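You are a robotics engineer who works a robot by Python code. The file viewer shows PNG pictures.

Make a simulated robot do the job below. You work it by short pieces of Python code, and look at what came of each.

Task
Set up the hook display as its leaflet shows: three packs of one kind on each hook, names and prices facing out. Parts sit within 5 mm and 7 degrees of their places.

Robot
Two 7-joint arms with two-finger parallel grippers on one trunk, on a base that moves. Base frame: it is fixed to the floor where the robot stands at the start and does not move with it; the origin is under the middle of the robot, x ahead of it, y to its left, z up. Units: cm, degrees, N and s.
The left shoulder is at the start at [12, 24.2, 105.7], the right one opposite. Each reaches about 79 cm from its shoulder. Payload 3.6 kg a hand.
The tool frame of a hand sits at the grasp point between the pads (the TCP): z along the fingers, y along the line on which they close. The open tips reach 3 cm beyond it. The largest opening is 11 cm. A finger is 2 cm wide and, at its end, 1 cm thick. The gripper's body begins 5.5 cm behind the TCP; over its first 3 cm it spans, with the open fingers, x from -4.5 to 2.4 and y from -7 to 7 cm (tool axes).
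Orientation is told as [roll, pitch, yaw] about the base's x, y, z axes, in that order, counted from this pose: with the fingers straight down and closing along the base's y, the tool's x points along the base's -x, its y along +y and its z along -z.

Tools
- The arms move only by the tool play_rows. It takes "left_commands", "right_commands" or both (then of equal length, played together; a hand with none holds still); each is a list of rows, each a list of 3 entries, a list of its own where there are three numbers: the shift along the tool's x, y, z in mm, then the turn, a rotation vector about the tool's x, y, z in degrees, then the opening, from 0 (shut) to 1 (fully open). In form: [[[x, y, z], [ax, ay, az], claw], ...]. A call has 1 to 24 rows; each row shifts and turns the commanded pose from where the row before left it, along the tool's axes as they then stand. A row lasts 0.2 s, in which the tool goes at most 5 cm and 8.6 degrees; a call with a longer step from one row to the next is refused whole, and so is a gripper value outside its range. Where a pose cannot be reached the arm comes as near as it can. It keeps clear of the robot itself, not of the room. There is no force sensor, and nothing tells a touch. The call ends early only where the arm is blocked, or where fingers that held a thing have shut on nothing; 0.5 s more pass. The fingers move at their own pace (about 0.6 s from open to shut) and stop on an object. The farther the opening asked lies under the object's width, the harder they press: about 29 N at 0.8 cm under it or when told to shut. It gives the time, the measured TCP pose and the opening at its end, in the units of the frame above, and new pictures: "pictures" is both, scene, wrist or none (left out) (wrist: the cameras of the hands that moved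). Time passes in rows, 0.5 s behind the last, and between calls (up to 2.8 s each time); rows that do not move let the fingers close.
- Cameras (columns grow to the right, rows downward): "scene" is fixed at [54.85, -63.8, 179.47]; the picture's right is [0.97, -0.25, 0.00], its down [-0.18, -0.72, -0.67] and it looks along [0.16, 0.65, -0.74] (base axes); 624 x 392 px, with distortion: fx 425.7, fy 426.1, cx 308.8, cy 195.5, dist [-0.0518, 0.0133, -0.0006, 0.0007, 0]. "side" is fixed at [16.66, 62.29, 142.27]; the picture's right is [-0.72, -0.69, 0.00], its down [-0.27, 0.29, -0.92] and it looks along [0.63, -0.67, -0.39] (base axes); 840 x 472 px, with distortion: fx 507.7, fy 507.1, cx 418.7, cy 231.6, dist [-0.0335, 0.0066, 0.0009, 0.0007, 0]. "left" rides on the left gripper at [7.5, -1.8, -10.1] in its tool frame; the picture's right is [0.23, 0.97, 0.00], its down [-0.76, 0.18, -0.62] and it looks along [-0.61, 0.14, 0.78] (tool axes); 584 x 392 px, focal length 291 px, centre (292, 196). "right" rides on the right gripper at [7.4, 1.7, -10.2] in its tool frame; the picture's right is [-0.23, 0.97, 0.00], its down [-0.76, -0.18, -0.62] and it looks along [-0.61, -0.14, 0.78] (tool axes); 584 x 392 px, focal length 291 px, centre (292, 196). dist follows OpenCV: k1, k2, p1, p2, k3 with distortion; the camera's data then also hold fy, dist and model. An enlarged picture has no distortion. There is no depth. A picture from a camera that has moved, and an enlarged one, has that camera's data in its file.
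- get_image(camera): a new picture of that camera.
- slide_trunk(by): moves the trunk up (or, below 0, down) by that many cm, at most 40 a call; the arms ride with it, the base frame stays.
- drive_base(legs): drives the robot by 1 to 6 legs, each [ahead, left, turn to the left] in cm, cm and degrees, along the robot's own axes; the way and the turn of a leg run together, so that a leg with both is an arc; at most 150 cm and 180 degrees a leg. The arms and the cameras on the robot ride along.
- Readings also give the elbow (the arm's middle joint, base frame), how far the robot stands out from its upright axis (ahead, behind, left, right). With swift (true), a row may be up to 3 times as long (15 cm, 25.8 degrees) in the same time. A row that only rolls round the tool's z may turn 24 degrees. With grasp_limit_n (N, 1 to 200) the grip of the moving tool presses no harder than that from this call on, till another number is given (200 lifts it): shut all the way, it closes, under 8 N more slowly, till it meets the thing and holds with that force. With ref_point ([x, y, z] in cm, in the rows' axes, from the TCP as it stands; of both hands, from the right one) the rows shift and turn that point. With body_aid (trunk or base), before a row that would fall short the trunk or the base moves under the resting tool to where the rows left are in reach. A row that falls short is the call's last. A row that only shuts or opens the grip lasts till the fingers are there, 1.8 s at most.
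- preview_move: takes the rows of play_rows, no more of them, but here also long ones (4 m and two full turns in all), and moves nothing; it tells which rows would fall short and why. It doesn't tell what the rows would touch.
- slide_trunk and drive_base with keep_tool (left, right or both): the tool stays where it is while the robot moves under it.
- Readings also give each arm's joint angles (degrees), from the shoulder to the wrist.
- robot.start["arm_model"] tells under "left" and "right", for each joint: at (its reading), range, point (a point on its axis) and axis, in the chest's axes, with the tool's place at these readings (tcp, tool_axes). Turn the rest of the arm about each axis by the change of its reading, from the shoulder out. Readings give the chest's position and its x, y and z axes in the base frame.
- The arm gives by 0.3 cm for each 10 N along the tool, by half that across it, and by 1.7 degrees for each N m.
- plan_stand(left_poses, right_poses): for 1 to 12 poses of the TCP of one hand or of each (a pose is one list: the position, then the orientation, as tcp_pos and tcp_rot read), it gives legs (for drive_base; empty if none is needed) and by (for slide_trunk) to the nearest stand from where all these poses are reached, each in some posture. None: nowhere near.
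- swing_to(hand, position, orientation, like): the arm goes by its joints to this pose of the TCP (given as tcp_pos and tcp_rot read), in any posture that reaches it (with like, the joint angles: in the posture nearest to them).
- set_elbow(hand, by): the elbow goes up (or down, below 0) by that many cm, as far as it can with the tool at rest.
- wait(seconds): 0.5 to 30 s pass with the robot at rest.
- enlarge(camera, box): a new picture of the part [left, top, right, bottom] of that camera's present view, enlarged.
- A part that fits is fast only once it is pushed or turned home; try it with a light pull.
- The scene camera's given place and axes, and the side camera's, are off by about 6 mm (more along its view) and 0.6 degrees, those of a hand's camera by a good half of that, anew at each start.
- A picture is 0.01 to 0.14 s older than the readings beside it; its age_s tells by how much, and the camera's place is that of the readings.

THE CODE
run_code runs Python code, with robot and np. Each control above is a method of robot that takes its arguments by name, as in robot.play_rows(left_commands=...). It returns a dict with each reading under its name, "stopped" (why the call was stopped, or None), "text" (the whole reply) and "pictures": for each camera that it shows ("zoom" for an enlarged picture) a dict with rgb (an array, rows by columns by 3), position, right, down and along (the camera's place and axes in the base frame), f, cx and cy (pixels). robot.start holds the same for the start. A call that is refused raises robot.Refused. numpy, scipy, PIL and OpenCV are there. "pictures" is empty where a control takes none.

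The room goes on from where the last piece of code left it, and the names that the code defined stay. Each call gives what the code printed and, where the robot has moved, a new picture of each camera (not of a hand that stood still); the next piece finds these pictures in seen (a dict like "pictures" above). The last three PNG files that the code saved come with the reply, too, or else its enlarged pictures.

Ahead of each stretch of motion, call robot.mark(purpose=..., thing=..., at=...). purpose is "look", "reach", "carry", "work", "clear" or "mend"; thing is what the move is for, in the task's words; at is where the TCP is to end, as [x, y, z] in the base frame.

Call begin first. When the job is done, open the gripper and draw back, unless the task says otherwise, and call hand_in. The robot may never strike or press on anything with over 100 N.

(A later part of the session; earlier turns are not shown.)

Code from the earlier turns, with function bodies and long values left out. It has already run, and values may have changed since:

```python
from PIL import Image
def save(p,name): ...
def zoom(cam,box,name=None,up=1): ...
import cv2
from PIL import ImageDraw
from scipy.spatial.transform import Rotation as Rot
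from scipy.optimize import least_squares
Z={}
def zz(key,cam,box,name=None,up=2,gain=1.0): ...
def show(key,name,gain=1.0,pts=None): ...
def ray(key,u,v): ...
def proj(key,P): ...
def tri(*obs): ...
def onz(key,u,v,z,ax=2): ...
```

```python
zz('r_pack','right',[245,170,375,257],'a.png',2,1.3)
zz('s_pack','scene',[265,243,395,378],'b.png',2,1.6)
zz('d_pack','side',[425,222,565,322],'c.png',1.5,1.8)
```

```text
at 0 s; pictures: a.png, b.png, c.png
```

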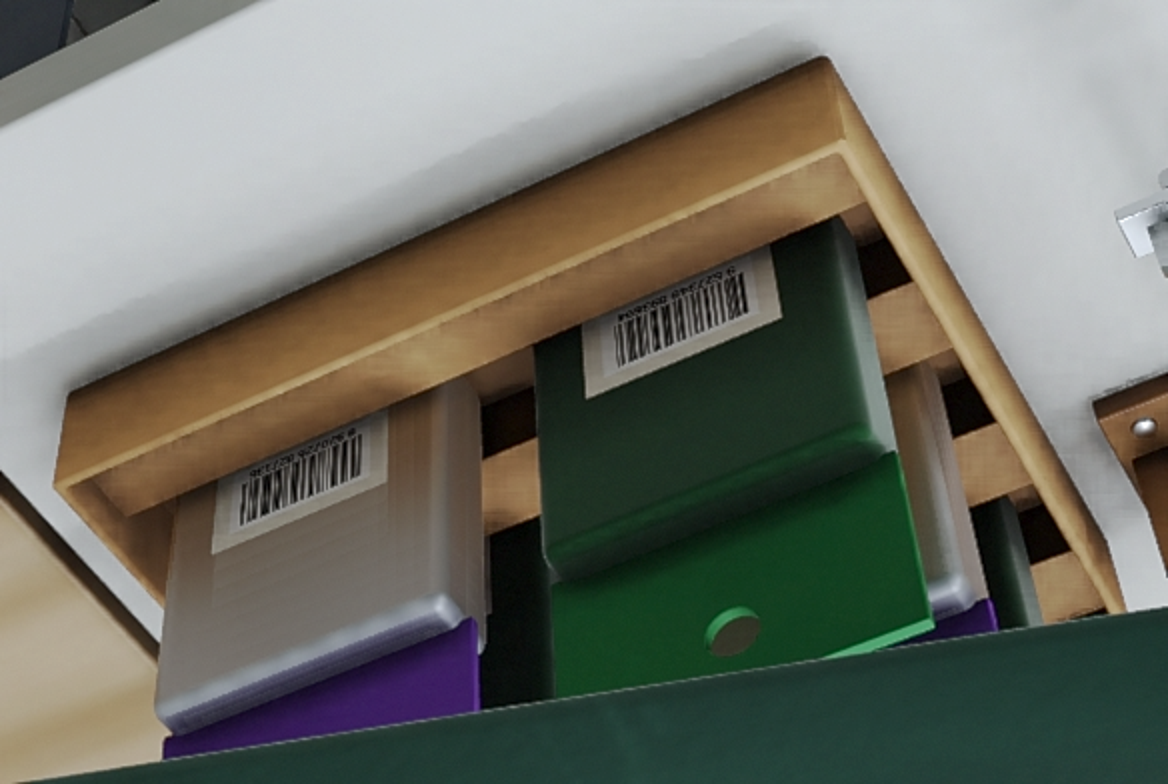

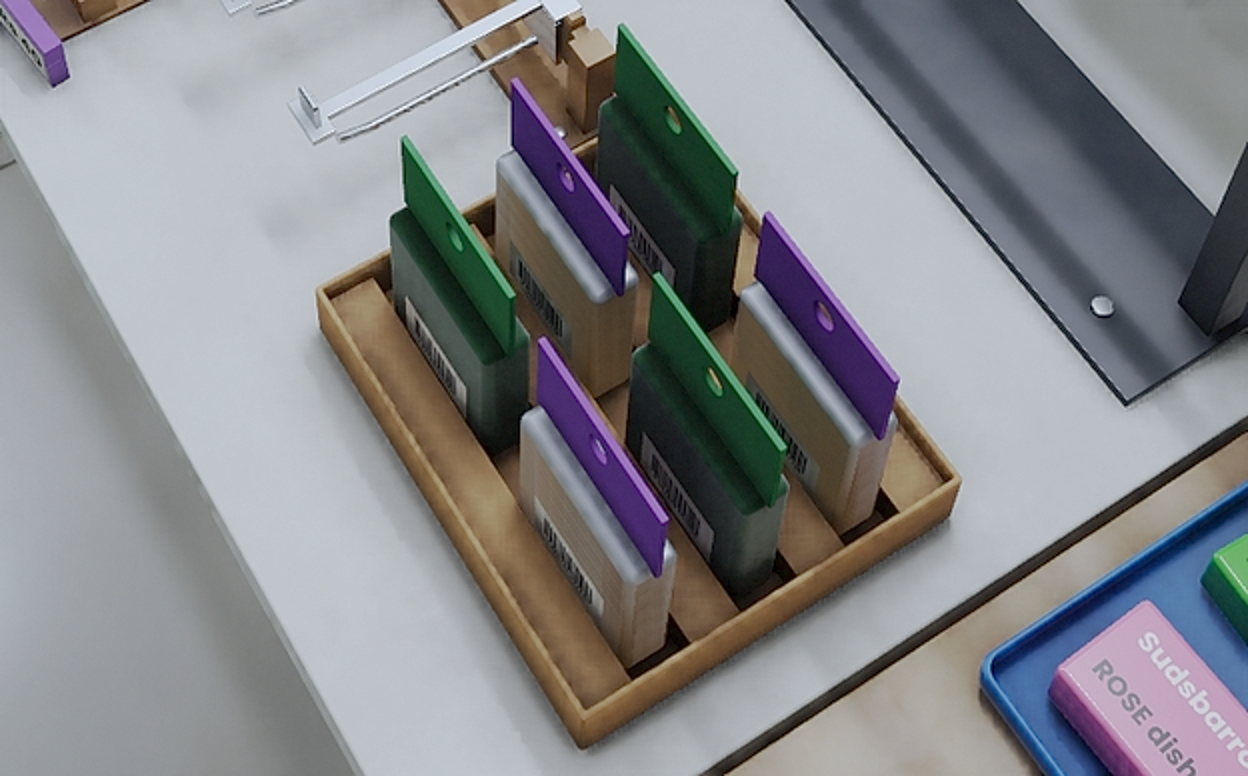

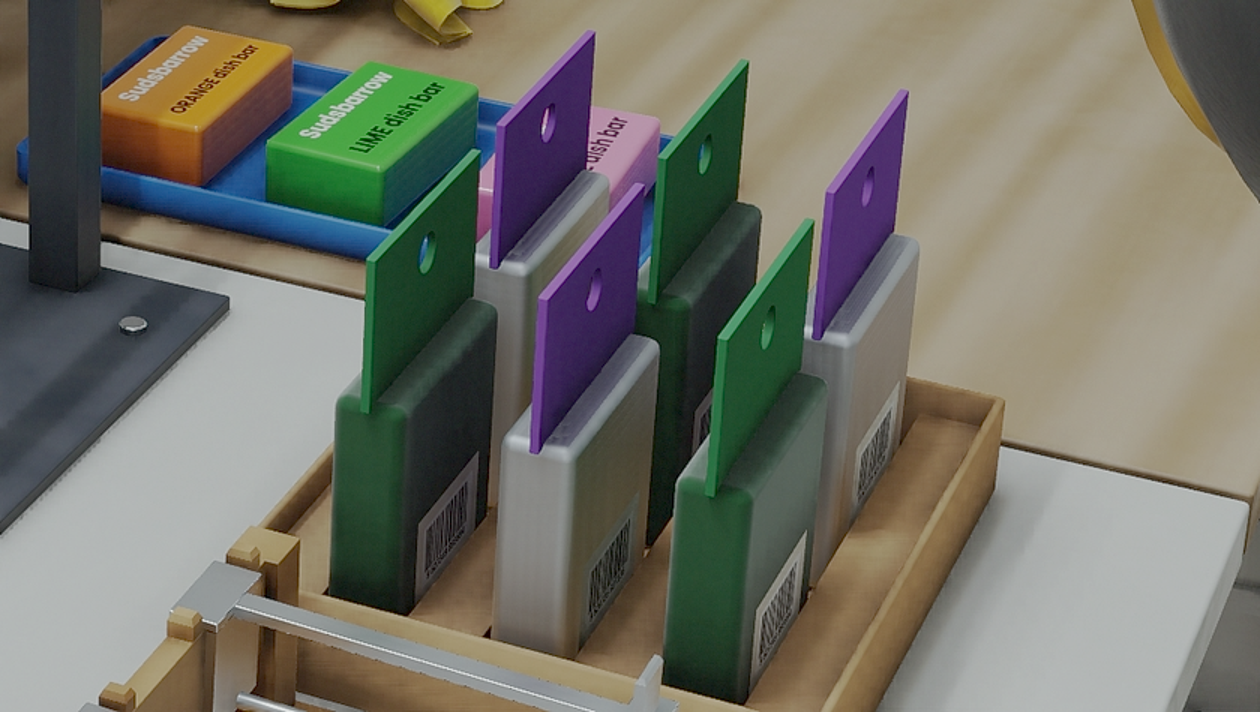

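```python
OBS={}
def add(key,**k):
    for n,uv in k.items(): OBS.setdefault(n,{})[key]=uv
add('s_hook',AcFL=(672,186),AcBL=(718,165),AcBR=(777,240),AcFR=(731,263),BcFL=(832,399),BcBL=(881,375),BcBR=(943,457),BcFR=(896,481),
 ApFL=(258,402),ApFR=(302,468),ApBR=(340,447),BpFL=(407,630),BpFR=(454,704),BpBR=(495,683),Atip=(351,467),Btip=(501,695),G3L=(1014,487),P2L=(819,587),G1L=(618,691))
add('d_hook',AcFL=(305,366),AcFR=(369,292),AcBR=(309,274),AcBL=(245,345),BcFL=(469,178),BcFR=(525,113),BcBR=(468,96),BcBL=(411,160),
 ApFL=(878,543),ApFR=(919,475),ApBL=(822,526),BpFL=(1011,333),BpFR=(1047,273),BpBL=(958,316),Atip=(808,598),Btip=(941,390))
add('l_hook',AcFL=(918,670),AcFR=(769,677),AcBR=(780,731),AcBL=(926,725),BcFL=(523,688),BcFR=(375,696),BcBR=(391,751),BcBL=(534,744),
 ApFL=(780,123),ApFR=(649,129),ApBL=(791,180),BpFL=(335,147),BpFR=(205,153),BpBL=(351,203))
add('r_hook',BpFL=(334,257),BpFR=(213,306),BpBL=(356,301),BpBR=(233,351),ApFR=(645,129),ApBR=(664,177),AcFL=(964,541),AcFR=(810,598),AcBR=(828,642),AcBL=(980,588),BcFL=(557,688),Btip=(272,257),Atip=(686,85))
add('s_frame',LpFL=(283,43),LpBL=(322,25),LpBR=(354,53),LpFR=(314,71),RpFL=(946,686),RpBL=(991,661),RpBR=(1036,704),RpFR=(991,729),st1=(441,174),st2=(507,238),st3=(738,460),st4=(818,537))
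add('d_frame',LpFL=(229,528),LpFR=(282,499),LpBR=(206,482),LpBL=(150,515),RpFL=(1007,89),RpFR=(1040,71),RpBR=(978,62),RpBL=(943,81),st1=(423,402),st2=(518,349),st3=(782,202),st4=(856,160))
add('s_pack',G1L=(405,138),G1R=(512,295),P2L=(515,80),P2R=(626,233),G3L=(622,25),G3R=(735,174),P1L=(542,338),P1R=(665,520),G2L=(657,275),G2R=(782,450),P3L=(768,213),P3R=(895,380),
 G1h=(455,235),P2h=(566,177),G3h=(673,120),P1h=(598,449),G2h=(714,380),P3h=(824,315),TFL=(317,291),TFR=(583,715))
add('d_pack',G1L=(722,337),G1R=(810,220),P2L=(542,298),P2R=(640,185),G3L=(371,259),G3R=(476,150),P1L=(828,193),P1R=(904,90),G2L=(664,156),G2R=(744,61),P3L=(501,125),P3R=(591,31),
 G1h=(768,328),P2h=(594,289),G3h=(428,252),P1h=(867,186),G2h=(705,153),P3h=(548,122),TFR=(1004,399))
add('r_pack',G1L=(933,625),G1h=(733,630),TFL=(846,140),TFR=(54,485))
CE={c:np.zeros(6) for c in ['scene','side','left','right']}
def campose(key,ce=None):
    p=Z[key]; e=(ce or CE)[p['cam']]
    R=np.array([p['right'],p['down'],p['along']]).T
    return np.array(p['position'])+R@e[:3], R@Rot.from_rotvec(np.radians(e[3:])).as_matrix()
def ray(key,u,v):
    p=Z[key]; up=p['up']; o,R=campose(key)
    u=(u+.5)/up-.5; v=(v+.5)/up-.5
    d=R@np.array([(u-p['cx'])/p['f'],(v-p['cy'])/p['f'],1]); return o,d/np.linalg.norm(d)
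def proj(key,P,cp=None):
    p=Z[key]; up=p['up']; o,R=cp or campose(key); q=R.T@(np.array(P)-o)
    return np.array([(p['cx']+p['f']*q[0]/q[2]+.5)*up-.5,(p['cy']+p['f']*q[1]/q[2]+.5)*up-.5])
PT={}
for n,o in OBS.items():
    if len(o)>1:
        PT[n],e=tri(*[(k,*uv) for k,uv in o.items()]); print(n,PT[n],e)
```

```text
AcFL [69.05  6.61 89.49] [0.77, 0.68, 1.32, 0.36]
AcBL [70.38  6.97 89.54] [0.77, 0.7, 1.32, 0.33]
AcBR [71.25  4.17 89.53] [0.79, 0.7, 1.35, 0.32]
AcFR [69.92  3.78 89.5 ] [0.77, 0.69, 1.34, 0.34]
BcFL [71.37 -0.99 89.46] [0.76, 0.7, 1.34, 0.37]
BcBL [72.65 -0.48 89.56] [0.7, 0.7, 1.37]
BcBR [73.49 -3.29 89.58] [0.69, 0.72, 1.37]
BcFR [72.15 -3.66 89.54] [0.7, 0.71, 1.37]
ApFL [57.33  2.94 89.23] [0.58, 0.64, 1.2]
ApFR [58.09  0.54 89.14] [0.68, 0.68, 1.2, 0.31]
ApBR [59.31  0.87 89.48] [0.46, 0.46]
BpFL [59.71 -4.81 89.12] [0.71, 0.66, 1.19, 0.35]
BpFR [60.38 -7.06 89.12] [0.67, 0.71, 1.21, 0.3]
BpBR [61.66 -6.75 89.38] [0.45, 0.45]
Atip [59.76  2.27 86.62] [0.41, 0.27, 0.6]
Btip [62.08 -5.35 86.61] [0.4, 0.28, 0.61]
G3L [73.69 -9.2  97.38] [0.03, 0.03, 0.02]
P2L [ 68.77 -10.68  97.31] [0.03, 0.03, 0.02]
G1L [ 63.79 -12.38  97.1 ] [0.27, 0.19, 0.22, 0.63]
ApBL [58.54  2.84 88.67] [0.9, 0.9]
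BpBL [60.86 -4.76 88.81] [0.86, 1.02, 0.17]
LpFL [ 85.99  12.48 109.13] [0.08, 0.08]
LpBL [ 87.75  13.12 109.12] [0.08, 0.08]
LpBR [ 88.37  11.26 109.15] [0.08, 0.08]
LpFR [ 86.6   10.7  109.11] [0.1, 0.1]
RpFL [ 96.2  -20.81 109.21] [0.02, 0.02]
RpBL [ 98.01 -20.26 109.18] [0.01, 0.01]
RpBR [ 98.52 -22.11 109.23] [0.02, 0.02]
RpFR [ 96.73 -22.63 109.24] [0.04, 0.04]
st1 [ 89.41   4.64 108.85] [0.03, 0.03]
st2 [ 90.51   0.98 108.87] [0.02, 0.02]
st3 [ 94.06 -10.58 108.89] [0.01, 0.01]
st4 [ 95.17 -14.23 108.92] [0.0, 0.0]
G1R [ 66.25 -20.06  97.29] [0.02, 0.02]
P2R [ 71.17 -18.58  97.32] [0.01, 0.01]
G3R [ 76.07 -17.11  97.37] [0.03, 0.03]
P1L [ 66.91 -22.04  97.25] [0.01, 0.01]
P1R [ 69.29 -29.99  97.34] [0.03, 0.03]
G2L [ 71.79 -20.65  97.38] [0.02, 0.02]
G2R [ 74.18 -28.48  97.33] [0.02, 0.02]
P3L [ 76.73 -19.12  97.37] [0.02, 0.02]
P3R [ 79.06 -26.95  97.43] [0.01, 0.01]
G1h [ 64.84 -16.43  95.44] [0.42, 0.26, 0.63]
P2h [ 69.87 -14.69  95.76] [0.0, 0.0]
G3h [ 74.77 -13.21  95.81] [0.01, 0.01]
P1h [ 67.99 -26.11  95.75] [0.0, 0.0]
G2h [ 72.91 -24.59  95.83] [0.03, 0.03]
P3h [ 77.81 -23.06  95.86] [0.02, 0.02]
TFL [ 59.49 -12.33  86.24] [0.41, 0.41]
TFR [ 65.72 -32.53  86.51] [0.47, 0.3, 0.73]
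at 0 s; pictures: none, as the robot has not moved
```

```python
from scipy.sparse import lil_matrix
SIG={'scene':[.4,.4,.7,.4,.4,.4],'side':[.4,.4,.7,.4,.4,.4],'left':[.22,.22,.35,.22,.22,.22],'right':[.22,.22,.35,.22,.22,.22]}
LEVEL=[['LpFL','LpBL','LpBR','LpFR','RpFL','RpBL','RpBR','RpFR'],['st1','st2','st3','st4'],[a+b for a in ['G1','G2','G3','P1','P2','P3'] for b in 'LR']]
FIX={}   # name -> (known position, sigma)
def bundle(verbose=True):
    names=[n for n,o in OBS.items() if len({(Z[k]['cam'],tuple(np.round(Z[k]['position'],0))) for k in o})>1 or n in FIX]
    cams=list(CE)
    for n in names:
        if n not in PT: PT[n]=np.array(FIX[n][0],float) if n in FIX else tri(*[(k,*uv) for k,uv in OBS[n].items()])[0]
    x0=np.concatenate([CE[c] for c in cams]+[PT[n] for n in names])
    keys={k for n in names for k in OBS[n]}
    def f(x,lab=None):
        ce={c:x[6*i:6*i+6] for i,c in enumerate(cams)}; P=dict(zip(names,x[24:].reshape(-1,3)))
        cp={k:campose(k,ce) for k in keys}; r=[]
        for n in names:
            for k,uv in OBS[n].items():
                e=proj(k,P[n],cp[k])-uv
                s=1.5
                if Z[k]['cam'] in('left','right'):
                    s=np.hypot(1.5,Z[k]['f']*Z[k]['up']*0.03/np.linalg.norm(P[n]-cp[k][0]))
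                r+=list(e/s)
                if lab is not None: lab.append((n,k,e,s))
            if n in FIX: r+=list((P[n]-FIX[n][0])/FIX[n][1])
        for c in cams: r+=list(ce[c]/SIG[c])
        for L in LEVEL:
            z=np.array([P[n][2] for n in L if n in P]); r+=list((z-z.mean())/0.02)
        return np.array(r)
    s=least_squares(f,x0,loss='soft_l1',f_scale=2)
    for i,c in enumerate(cams): CE[c]=s.x[6*i:6*i+6]
    for n,p in zip(names,s.x[24:].reshape(-1,3)): PT[n]=p
    lab=[];f(s.x,lab)
    if verbose:
        print(CE); print('rms',np.sqrt(np.mean([e@e for _,_,e,_ in lab])))
        for n,k,e,sg in lab:
            if np.linalg.norm(e)>2.5*sg: print('  big',n,k,e)
    return s
s=bundle()
for n in PT: print(n,PT[n])
```

```text
{'scene': array([-0.34,  0.31, -0.12, -0.49,  0.22,  0.45]), 'side': array([ 0.18,  0.09, -0.2 , -0.49,  0.14, -0.15]), 'left': array([ 0.06,  0.32, -0.12, -0.56,  0.05, -0.05]), 'right': array([-0.04, -0.06,  0.33,  0.25,  0.08, -0.18])}
rms 0.9787802506537329
AcFL [69.25  6.48 88.76]
AcBL [70.59  6.84 88.81]
AcBR [71.45  4.02 88.79]
AcFR [70.11  3.62 88.77]
BcFL [71.56 -1.18 88.74]
BcBL [72.94 -0.82 88.77]
BcBR [73.78 -3.65 88.8 ]
BcFR [72.42 -4.03 88.75]
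ApFL [57.52  2.65 88.39]
ApFR [58.22  0.37 88.4 ]
ApBR [59.26  0.68 88.5 ]
BpFL [59.83 -5.02 88.39]
BpFR [60.51 -7.29 88.4 ]
BpBR [61.6  -6.99 88.42]
Atip [59.56  2.01 85.62]
Btip [61.87 -5.64 85.61]
G3L [73.53 -9.79 96.14]
P2L [ 68.54 -11.25  96.13]
G1L [ 63.58 -12.75  96.14]
ApBL [58.69  2.92 88.33]
BpBL [60.96 -4.71 88.4 ]
LpFL [ 86.15  11.94 107.9 ]
LpBL [ 87.92  12.59 107.89]
LpBR [ 88.54  10.71 107.9 ]
LpFR [ 86.72  10.15 107.89]
RpFL [ 96.26 -21.5  107.9 ]
RpBL [ 98.08 -20.95 107.89]
RpBR [ 98.6  -22.82 107.9 ]
RpFR [ 96.8  -23.34 107.9 ]
st1 [ 89.54   4.07 107.62]
st2 [ 90.63   0.4  107.62]
st3 [ 94.14 -11.21 107.62]
st4 [ 95.25 -14.89 107.63]
G1R [ 65.94 -20.67  96.13]
P2R [ 70.91 -19.2   96.13]
G3R [ 75.89 -17.75  96.13]
P1L [ 66.58 -22.65  96.13]
P1R [ 68.96 -30.65  96.13]
G2L [ 71.53 -21.29  96.14]
G2R [ 73.9  -29.15  96.13]
P3L [ 76.53 -19.77  96.13]
P3R [ 78.86 -27.64  96.13]
G1h [ 64.62 -16.75  94.53]
P2h [ 69.62 -15.3   94.54]
G3h [ 74.59 -13.84  94.55]
P1h [ 67.66 -26.75  94.55]
G2h [ 72.64 -25.25  94.58]
P3h [ 77.6  -23.74  94.57]
TFL [ 59.41 -12.6   85.29]
TFR [ 65.48 -32.97  85.47]
at 0 s; pictures: none, as the robot has not moved
```

```python
d=PT['st1']-PT['st4']; TH=np.degrees(np.arctan2(-d[0],d[1])); print(TH)
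RT=Rot.from_euler('z',TH,degrees=True).as_matrix()
def T(P): return RT.T@np.array(P,float)
def W(p): return RT@np.array(p,float)
for n in PT: print(n,T(PT[n]))
zz('s_gtag','scene',[325,165,429,230],'a.png',2,1.6)
zz('d_gtag','side',[245,280,385,358],'b.png',1.5,1.8)
zz('s_ptag','scene',[175,215,279,280],'c.png',2,1.6)
```

```text
16.754617779830596
AcFL [ 68.17 -13.76  88.76]
AcBL [ 69.57 -13.8   88.81]
AcBR [ 69.58 -16.75  88.79]
AcFR [ 68.18 -16.74  88.77]
BcFL [ 68.18 -21.76  88.74]
BcBL [ 69.61 -21.82  88.77]
BcBR [ 69.59 -24.77  88.8 ]
BcFR [ 68.19 -24.74  88.75]
ApFL [ 55.84 -14.05  88.39]
ApFR [ 55.85 -16.43  88.4 ]
ApBR [ 56.94 -16.43  88.5 ]
BpFL [ 55.85 -22.05  88.39]
BpFR [ 55.84 -24.42  88.4 ]
BpBR [ 56.97 -24.45  88.42]
Atip [ 57.61 -15.25  85.62]
Btip [ 57.62 -23.24  85.61]
G3L [ 67.58 -30.57  96.14]
P2L [ 62.39 -30.53  96.13]
G1L [ 57.21 -30.53  96.14]
ApBL [ 57.04 -14.12  88.33]
BpBL [ 57.01 -22.09  88.4 ]
LpFL [ 85.93 -13.4  107.9 ]
LpBL [ 87.81 -13.29 107.89]
LpBR [ 87.87 -15.27 107.9 ]
LpFR [ 85.97 -15.28 107.89]
RpFL [ 85.97 -48.34 107.9 ]
RpBL [ 87.87 -48.34 107.89]
RpBR [ 87.83 -50.27 107.9 ]
RpFR [ 85.96 -50.25 107.9 ]
st1 [ 86.91 -21.91 107.62]
st2 [ 86.9  -25.74 107.62]
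st3 [ 86.91 -37.87 107.62]
st4 [ 86.91 -41.71 107.63]
G1R [ 57.18 -38.8   96.13]
P2R [ 62.36 -38.83  96.13]
G3R [ 67.55 -38.87  96.13]
P1L [ 57.23 -40.89  96.13]
P1R [ 57.2  -49.22  96.13]
G2L [ 62.36 -41.01  96.14]
G2R [ 62.36 -49.22  96.13]
P3L [ 67.58 -40.99  96.13]
P3R [ 67.54 -49.2   96.13]
G1h [ 57.05 -34.67  94.53]
P2h [ 62.25 -34.72  94.54]
G3h [ 67.43 -34.75  94.55]
P1h [ 57.08 -45.12  94.55]
G2h [ 62.27 -45.11  94.58]
P3h [ 67.46 -45.1   94.57]
TFL [ 53.26 -29.19  85.29]
TFR [ 53.2  -50.45  85.47]
at 0 s; pictures: a.png, b.png, c.png
```

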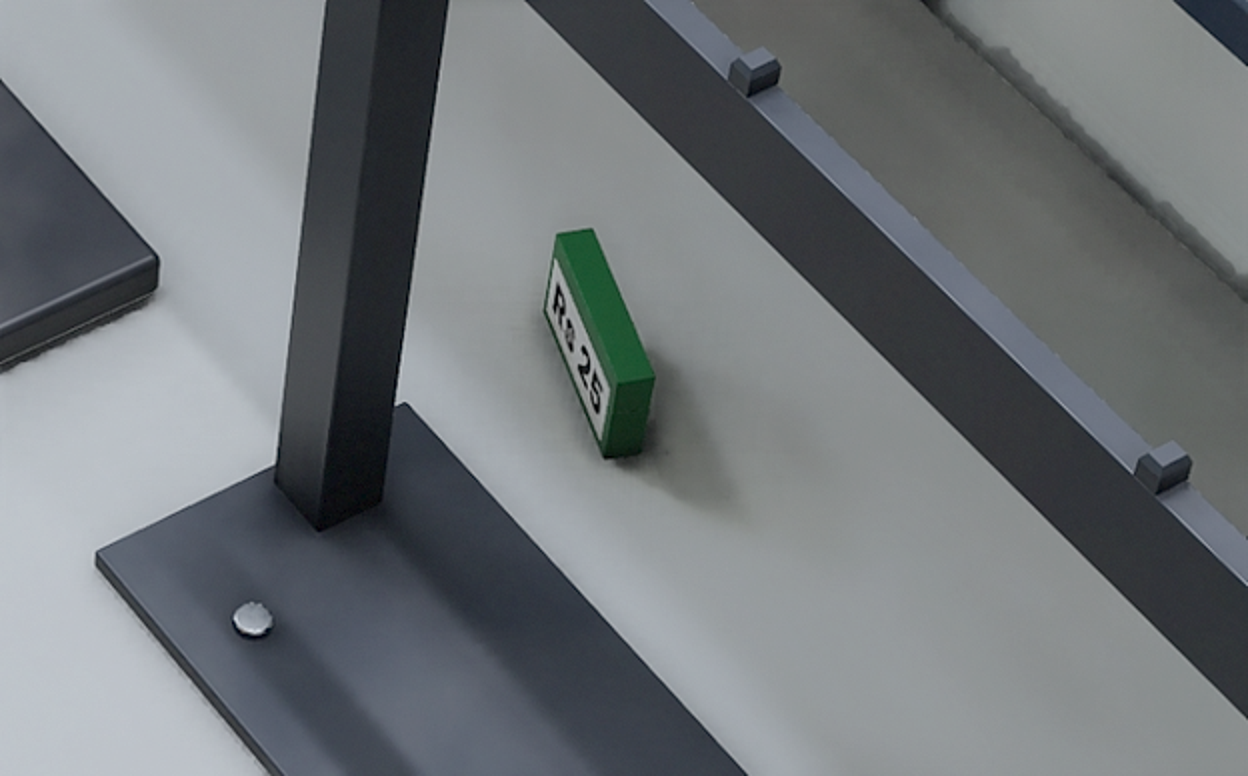

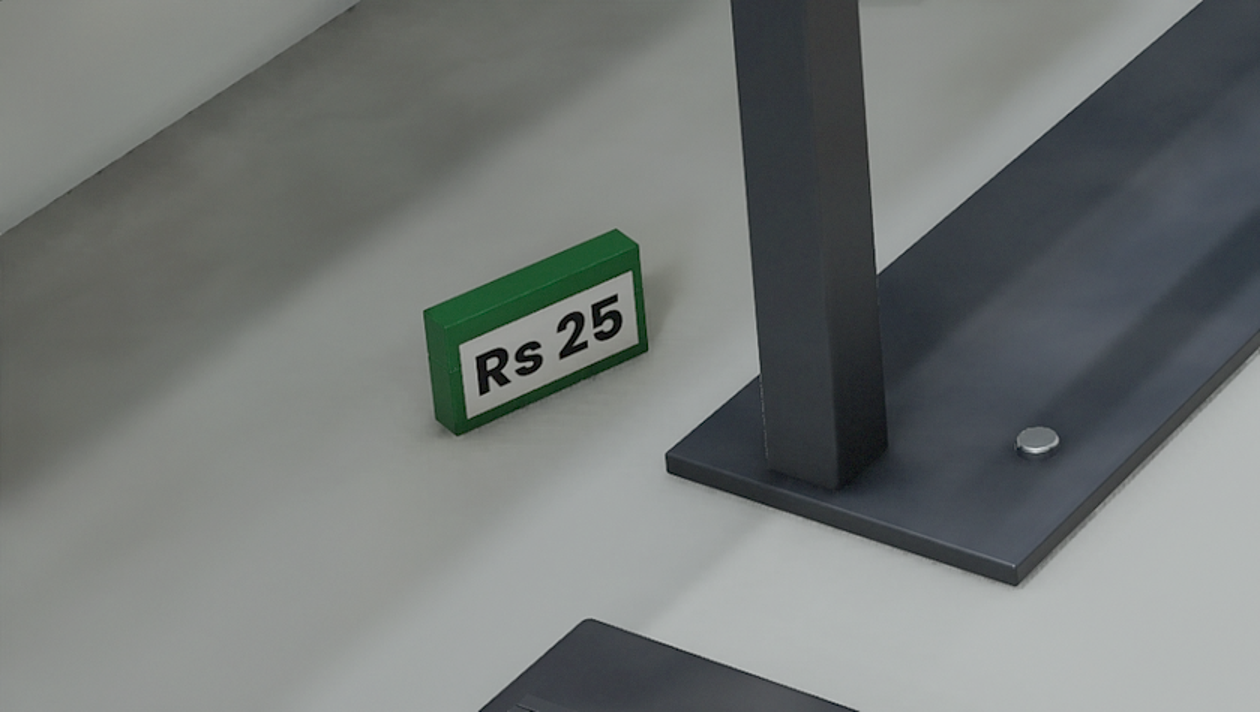

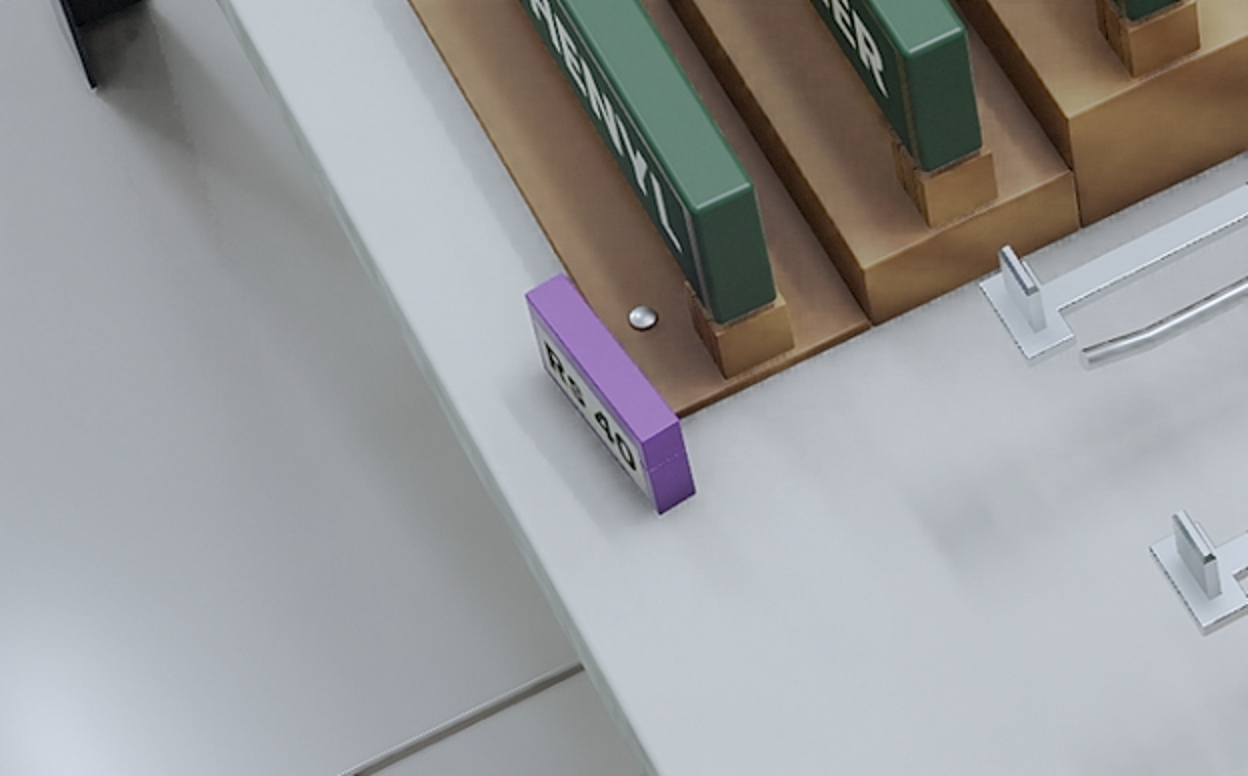

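```python
zz('d_ptag','side',[445,365,585,443],'a.png',1.5,1.8)
zz('l_ptag','left',[200,70,298,135],'b.png',2,1.3)
zz('r_ptag','right',[395,75,493,140],'c.png',2,1.3)
```

```text
at 0 s; pictures: a.png, b.png, c.png
```

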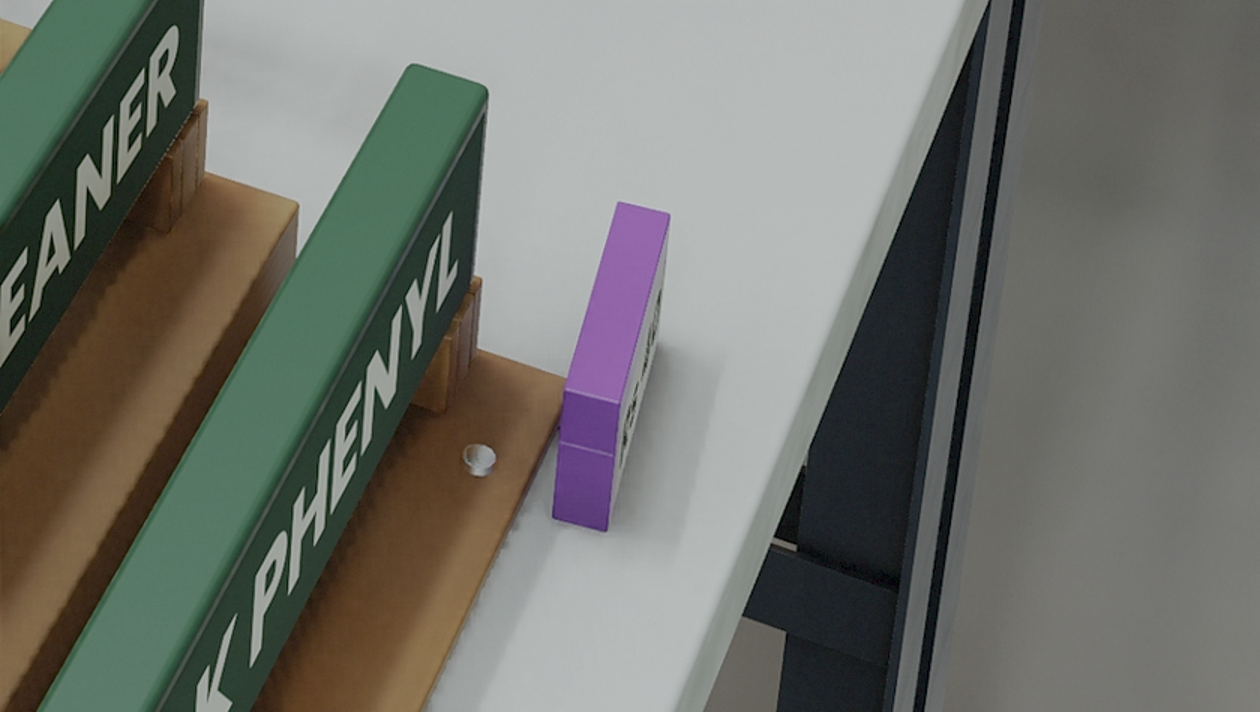

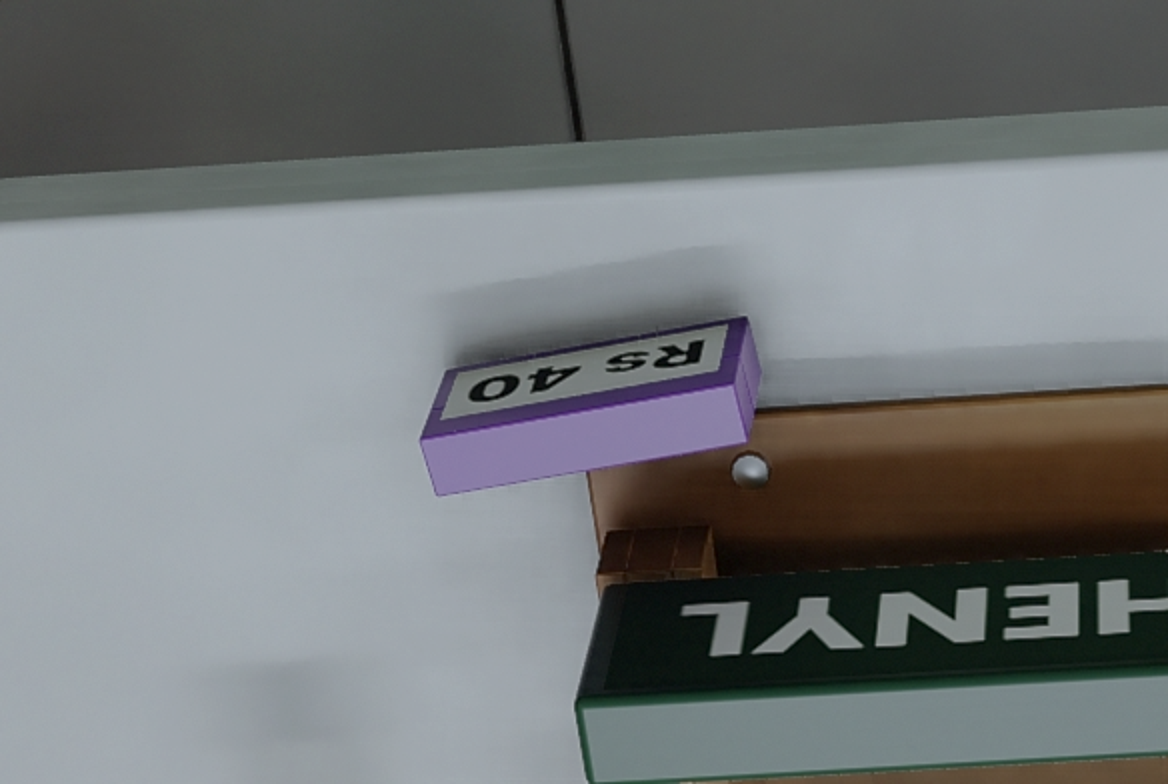

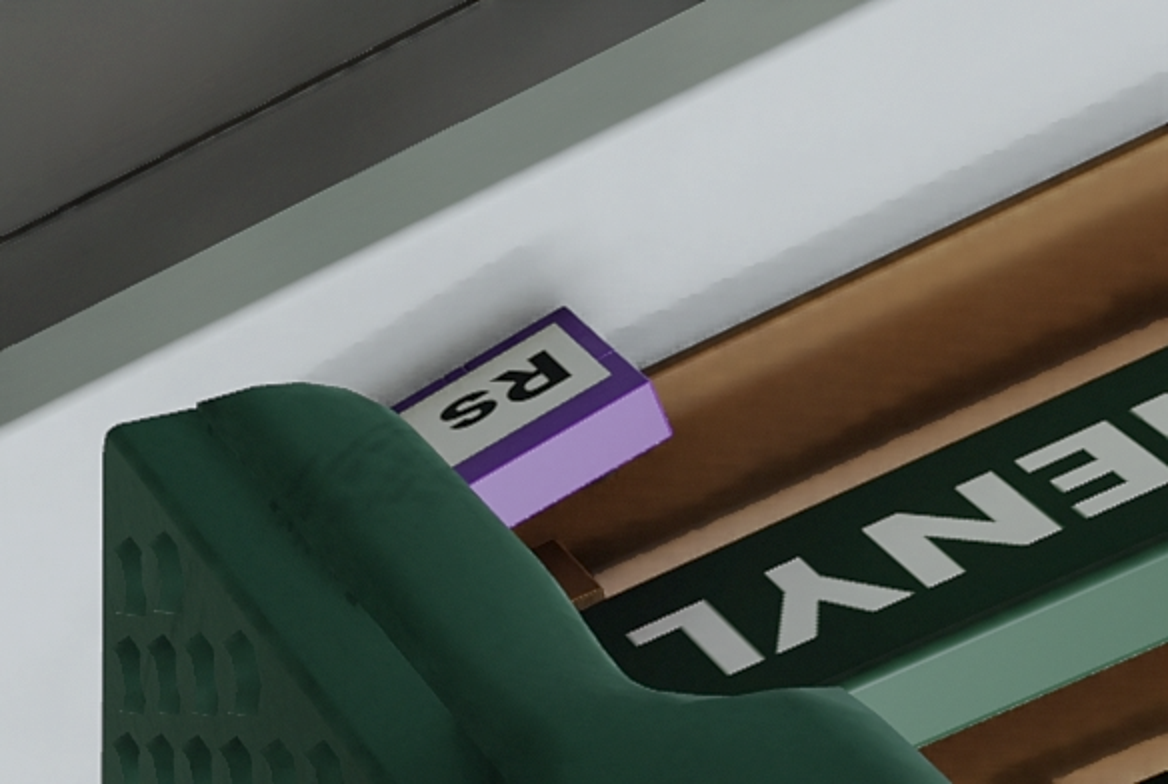

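```python
add('s_gtag',gFL=(556,234),gBL=(592,228),gBR=(654,376),gFR=(617,383),gFRb=(604,458),fbFL=(96,553),fbBL=(408,403),scrL=(253,617))
add('d_gtag',gFL=(445,326),gBL=(423,310),gBR=(616,229),gFR=(639,244),gFRb=(648,350),fbFL=(1017,569),fbBL=(666,455),scrL=(1038,437))
add('s_ptag',pFL=(526,295),pBL=(563,274),pBR=(679,419),pFR=(642,442),pFRb=(659,514),scr2=(643,316))
add('d_ptag',pFL=(619,402),pBL=(565,390),pBR=(618,202),pFR=(670,213),pFLb=(607,531),scr2=(480,458))
add('l_ptag',pFL=(733,384),pBL=(747,442),pBR=(437,496),pFR=(420,439),pFLb=(747,317),pFRb=(446,370),scr2=(750,471))
add('r_ptag',pFL=(648,380),pBL=(672,433),pFLb=(566,306))
LEVEL+=[['gFL','gBL','gBR','gFR','pFL','pBL','pBR','pFR'],['gFRb','pFRb','pFLb']]
s=bundle()
for n in 'gFL gBL gBR gFR gFRb fbFL fbBL scrL pFL pBL pBR pFR pFRb pFLb st1 st4 Atip'.split(): print(n,T(PT[n]))
zz('s_all','scene',[0,0,624,392],'a.png',2,1.3)
zz('d_all','side',[0,0,840,472],'b.png',1.5,1.5)
```

```text
{'scene': array([-0.47,  0.29, -0.2 , -0.51,  0.32,  0.38]), 'side': array([ 0.15,  0.1 , -0.35, -0.51,  0.11, -0.18]), 'left': array([ 0.04,  0.3 , -0.09, -0.57,  0.09, -0.06]), 'right': array([-0.03, -0.04,  0.37,  0.29,  0.07, -0.18])}
rms 0.9390109346341069
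gFL [ 95.66 -11.8   84.88]
gBL [ 96.56 -12.11  84.87]
gBR [ 94.8  -16.94  84.87]
gFR [ 93.89 -16.64  84.87]
gFRb [ 93.91 -16.62  81.95]
fbFL [ 81.03 -12.83  82.41]
fbBL [ 90.5  -12.84  82.39]
scrL [ 82.99 -16.76  82.82]
pFL [47.75 -6.56 84.87]
pBL [48.7  -6.43 84.87]
pBR [ 49.3  -11.53  84.88]
pFR [ 48.34 -11.65  84.88]
pFRb [ 48.31 -11.64  81.96]
pFLb [47.75 -6.54 81.95]
st1 [ 87.02 -21.88 107.56]
st4 [ 87.03 -41.71 107.56]
Atip [ 57.67 -15.25  85.51]
at 0 s; pictures: a.png, b.png
```

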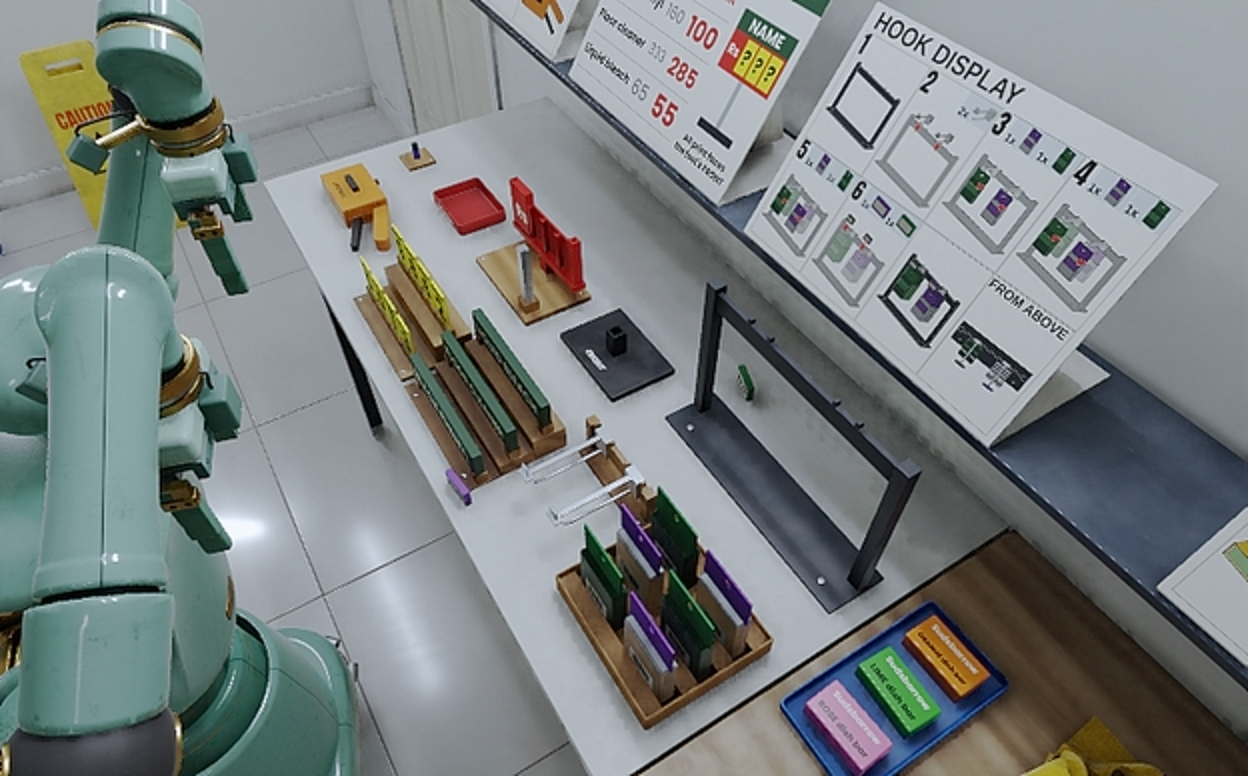

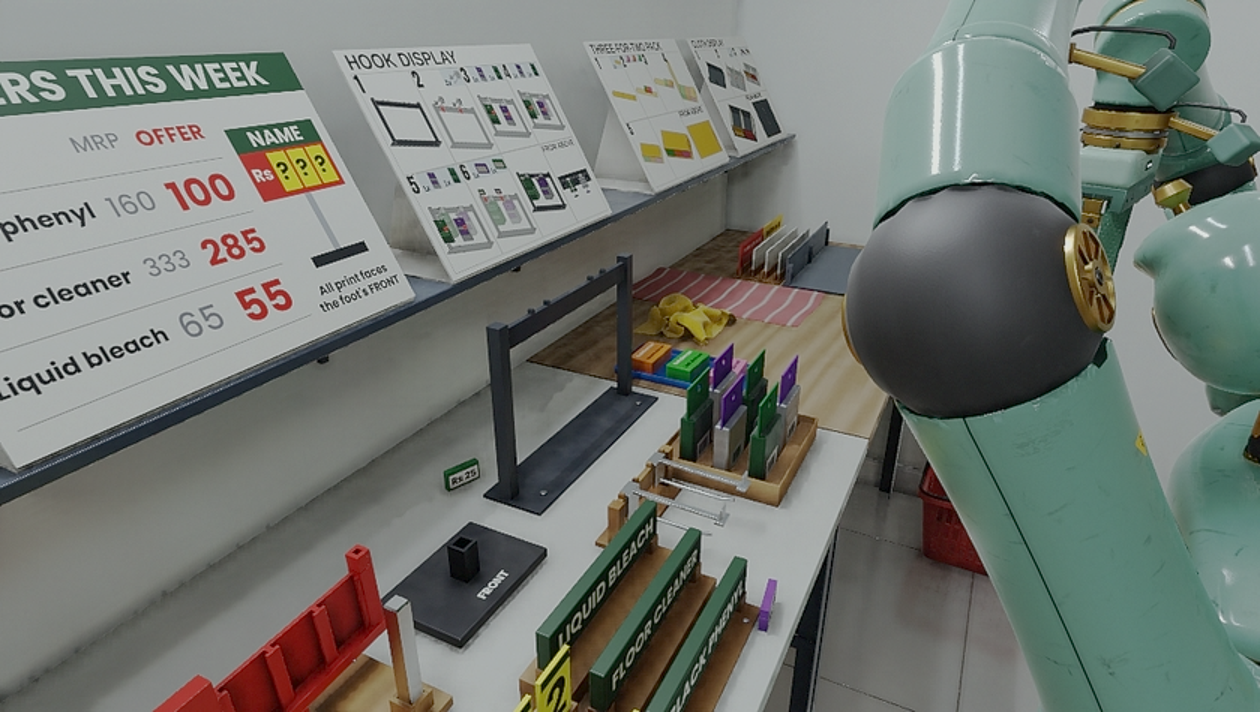

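```python
def t2(a,b,ka='s_all',kb='d_all'):
    P,e=tri((ka,*a),(kb,*b)); return T(P),e
def onT(key,u,v,val,ax):
    o,d=ray(key,u,v); o=T(o); d=T(d); return o+d*(val-o[ax])/d[ax]
print('leaf BL',t2((745,229),(453,281)));print('leaf BR',t2((988,446),(611,213)));print('leaf TL',t2((879,2),(333,51)));print('leaf TR',t2((1217,184),(531,44)))
print('offer BR',t2((718,203),(415,297)))
print('table back R',t2((1011,529),(527,362)))
print('table edge',onT('s_all',470,560,81.95,2),onT('s_all',265,183,81.95,2),onT('d_all',868,438,81.95,2))
print('foot',[onT('s_all',*p,83,2) for p in [(560,335),(620,308),(675,369),(613,398)]],t2((616,331),(462,543)))
print('bleach',t2((543,403),(650,503)),'cleaner',t2((510,431),(693,531)),'phenyl',t2((476,459),(740,559)))
print('red',t2((577,238),(358,549)),'pole',t2((523,247),(397,601)))
# hook details
print('tab B top',t2((431,601),(1003,246),'s_hook','d_hook'),t2((461,639),(1020,214),'s_hook','d_hook'))
print('tab A top',t2((281,370),(866,450),'s_hook','d_hook'),t2((307,404),(890,414),'s_hook','d_hook'))
print('rod root B',onT('d_hook',501,270,-23.25,1),onT('s_hook',858,516,-23.25,1))
print('rod bend B',onT('d_hook',868,383,-23.25,1),onT('s_hook',555,674,-23.25,1))
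print('plate bottom B',onT('d_hook',463,319,-21.75,1),onT('d_hook',452,316,-21.75,1),onT('s_hook',896,561,-24.75,1),onT('s_hook',904,557,-24.75,1))
print('bar',onT('l_hook',428,691,88.4,2),onT('l_hook',465,689,88.4,2),onT('l_hook',822,673,88.4,2),onT('l_hook',859,671,88.4,2))
print('pack',[onT('d_pack',*p,-30.53,1) for p in [(371,259),(365,414),(336,402),(400,420),(330,590),(405,612),(531,452),(540,453),(502,440),(572,455),(706,495),(715,496),(678,482),(750,500)]])
print('rail',[onT('d_frame',*p,-15.28,1) for p in [(286,525),(294,652)]],[onT('d_frame',*p,-48.34,1) for p in [(986,123),(965,118),(981,233)]])
zz('d_h2','side',[415,290,485,330],'a.png',1.5,1.8)
zz('s_h2','scene',[295,228,335,262],'b.png',2,1.8)
zz('s_l2','scene',[478,45,502,62],'c.png',2,1.0)
```

```text
leaf BL (array([ 92.02, -12.57, 113.5 ]), [0.13, 0.13])
leaf BR (array([ 91.81, -53.53, 113.32]), [0.0, 0.0])
leaf TL (array([106.9 , -12.89, 139.38]), [0.04, 0.04])
leaf TR (array([106.42, -53.66, 139.42]), [0.07, 0.07])
offer BR (array([ 92.37,  -6.14, 113.43]), [0.16, 0.16])
table back R (array([111.1 , -54.04,  81.63]), [0.11, 0.11])
table edge [ 45.22 -19.5   81.95] [45.72 81.79 81.95] [ 45.73 -53.97  81.95]
foot [array([75.61, 10.74, 83.  ]), array([87.6 , 11.12, 83.  ]), array([87.66, -5.7 , 83.  ]), array([75.98, -5.76, 83.  ])] (array([81.46,  2.33, 88.  ]), [0.0, 0.0])
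bleach (array([62.94, -8.55, 92.61]), [0.0, 0.0]) cleaner (array([57.55, -8.82, 90.33]), [0.15, 0.15]) phenyl (array([51.96, -9.19, 88.22]), [0.2, 0.2])
red (array([82.27, 15.95, 96.79]), [0.25, 0.25]) pole (array([74.28, 19.22, 96.27]), [0.06, 0.06])
tab B top (array([ 56.38, -22.61,  89.94]), [0.02, 0.02]) (array([ 56.47, -23.94,  89.95]), [0.03, 0.03])
tab A top (array([ 56.44, -14.6 ,  89.92]), [0.0, 0.0]) (array([ 56.46, -15.9 ,  89.95]), [0.05, 0.05])
rod root B [ 68.09 -23.25  85.4 ] [ 68.15 -23.25  85.33]
rod bend B [ 59.32 -23.25  85.16] [ 59.23 -23.25  85.22]
plate bottom B [ 68.33 -21.75  84.93] [ 68.6  -21.75  84.92] [ 68.36 -24.75  85.02] [ 68.6  -24.75  85.02]
bar [ 68.4  -23.75  88.4 ] [ 68.39 -23.    88.4 ] [ 68.42 -15.73  88.4 ] [ 68.41 -14.98  88.4 ]
pack [array([ 67.63, -30.53,  96.1 ]), array([ 67.62, -30.53,  91.06]), array([ 68.54, -30.53,  91.22]), array([ 66.53, -30.53,  91.14]), array([ 68.52, -30.53,  84.84]), array([ 66.1 , -30.53,  84.76]), array([ 62.51, -30.53,  91.13]), array([ 62.24, -30.53,  91.17]), array([ 63.4 , -30.53,  91.29]), array([ 61.29, -30.53,  91.35]), array([ 57.33, -30.53,  91.11]), array([ 57.08, -30.53,  91.15]), array([ 58.16, -30.53,  91.31]), array([ 56.08, -30.53,  91.29])]
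rail [array([ 86.03, -15.28, 107.21]), array([ 86.05, -15.28, 104.34])] [array([ 86.7 , -48.34, 106.82]), array([ 87.34, -48.34, 106.87]), array([ 86.85, -48.34, 103.7 ])]
at 0 s; pictures: a.png, b.png, c.png
```

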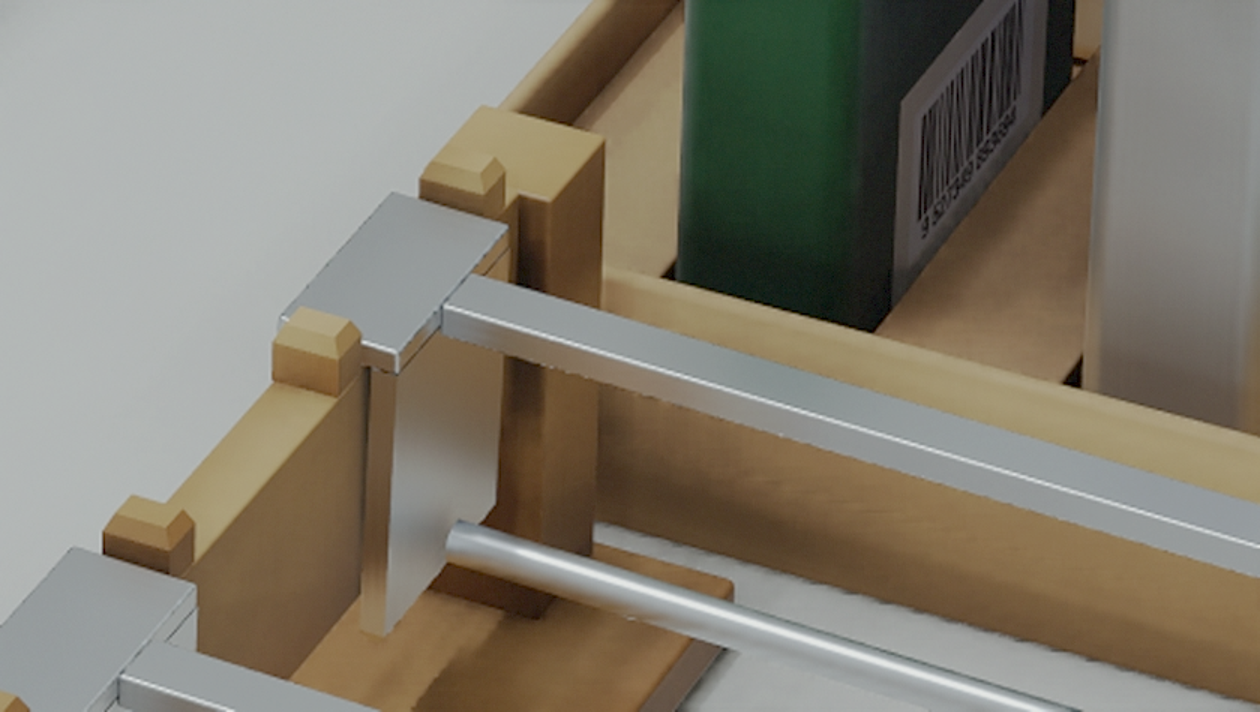

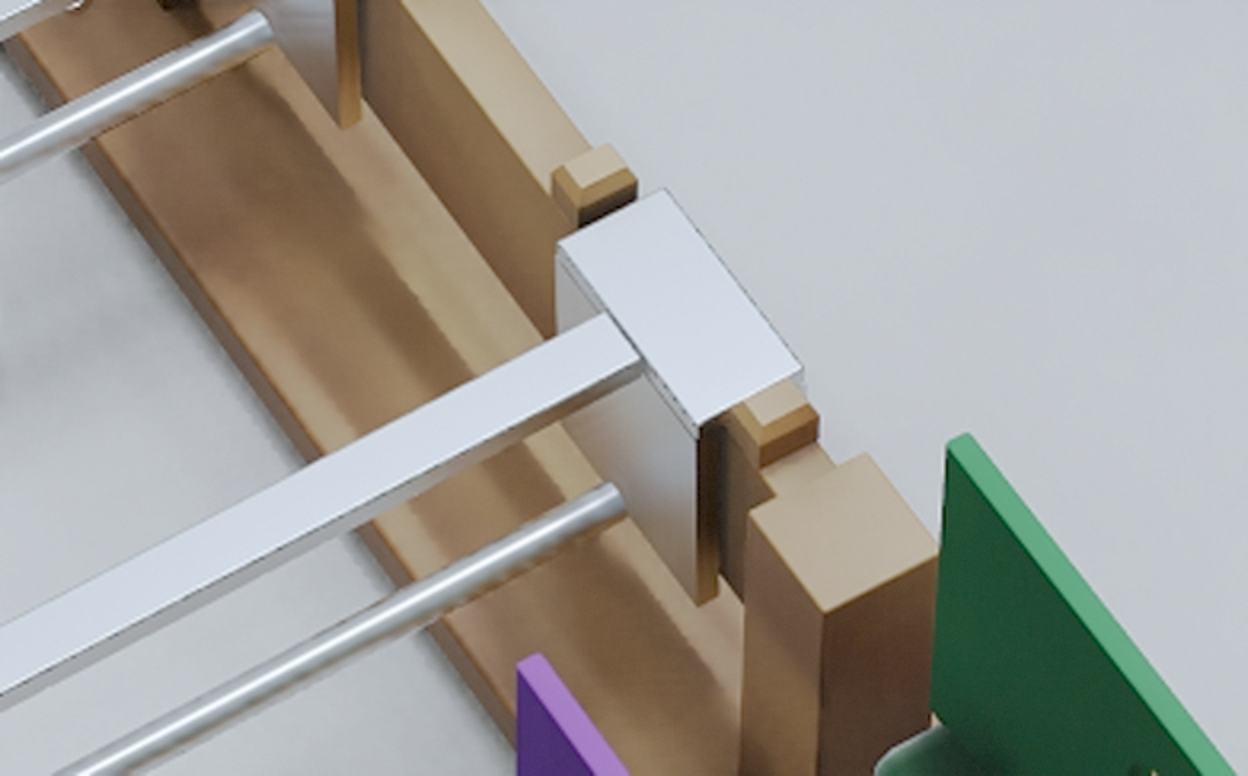

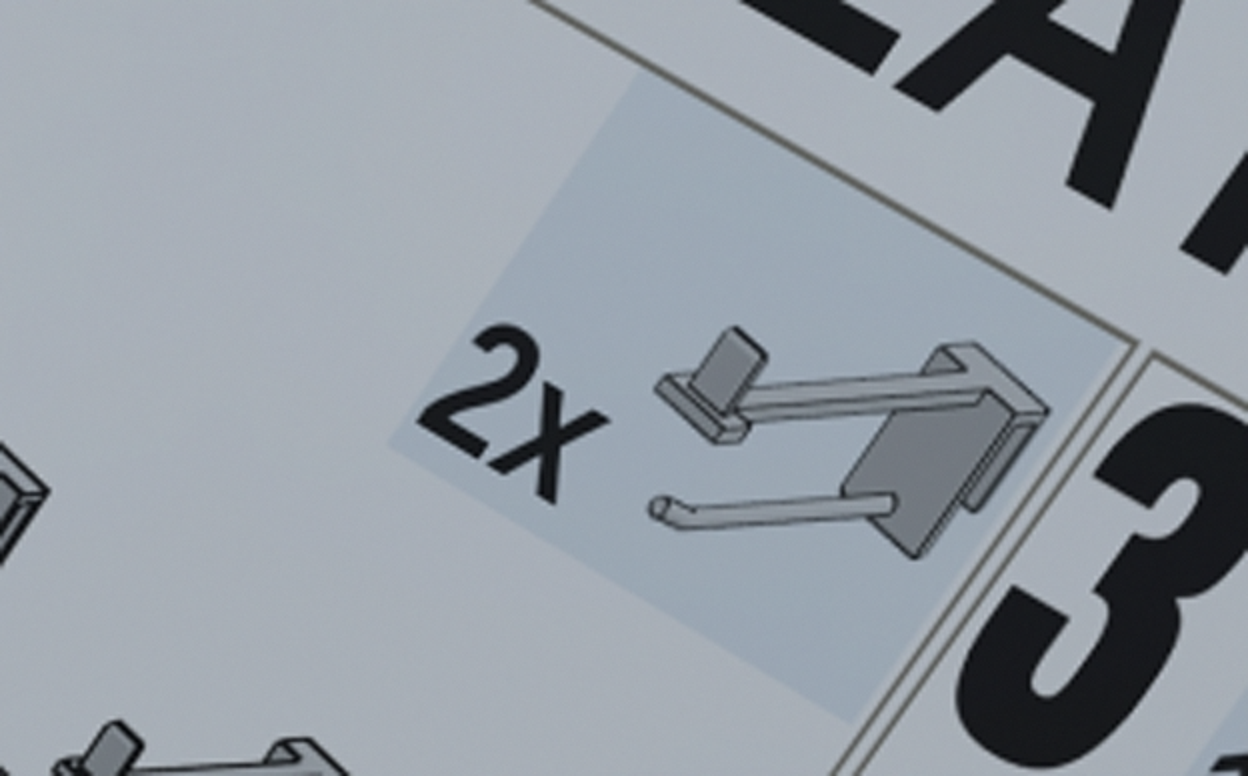

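```python
p=zz('s_top','scene',[465,150,530,205],None,2)
BL,BR,TL,TR=[tri(('s_all',*a),('d_all',*b))[0] for a,b in [((745,229),(453,281)),((988,446),(611,213)),((879,2),(333,51)),((1217,184),(531,44))]]
ex=W([0,-1,0]); ey=W([np.sin(np.radians(30)),0,np.cos(np.radians(30))]); O=BR
def rect(key,O,ex,ey,x0,x1,y0,y1,s):
    xs=np.arange(x0,x1,1/s); ys=np.arange(y1,y0,-1/s)
    G=O+xs[None,:,None]*ex+ys[:,None,None]*ey
    o,R=campose(key); q=(G-o)@R; p=Z[key]
    return cv2.remap(p['rgb'],(p['cx']+p['f']*q[...,0]/q[...,2]).astype(np.float32),(p['cy']+p['f']*q[...,1]/q[...,2]).astype(np.float32),cv2.INTER_CUBIC)
Image.fromarray(rect('s_top',O,ex,ey,-11,-0.5,2.5,9.5,115)).save('a.png')
zz('s_rob','scene',[0,100,300,392],'b.png',2,1.4)
zz('r_all','right',[0,0,584,392],'c.png',2,1.4)
```

```text
at 0 s; pictures: a.png, b.png, c.png
```

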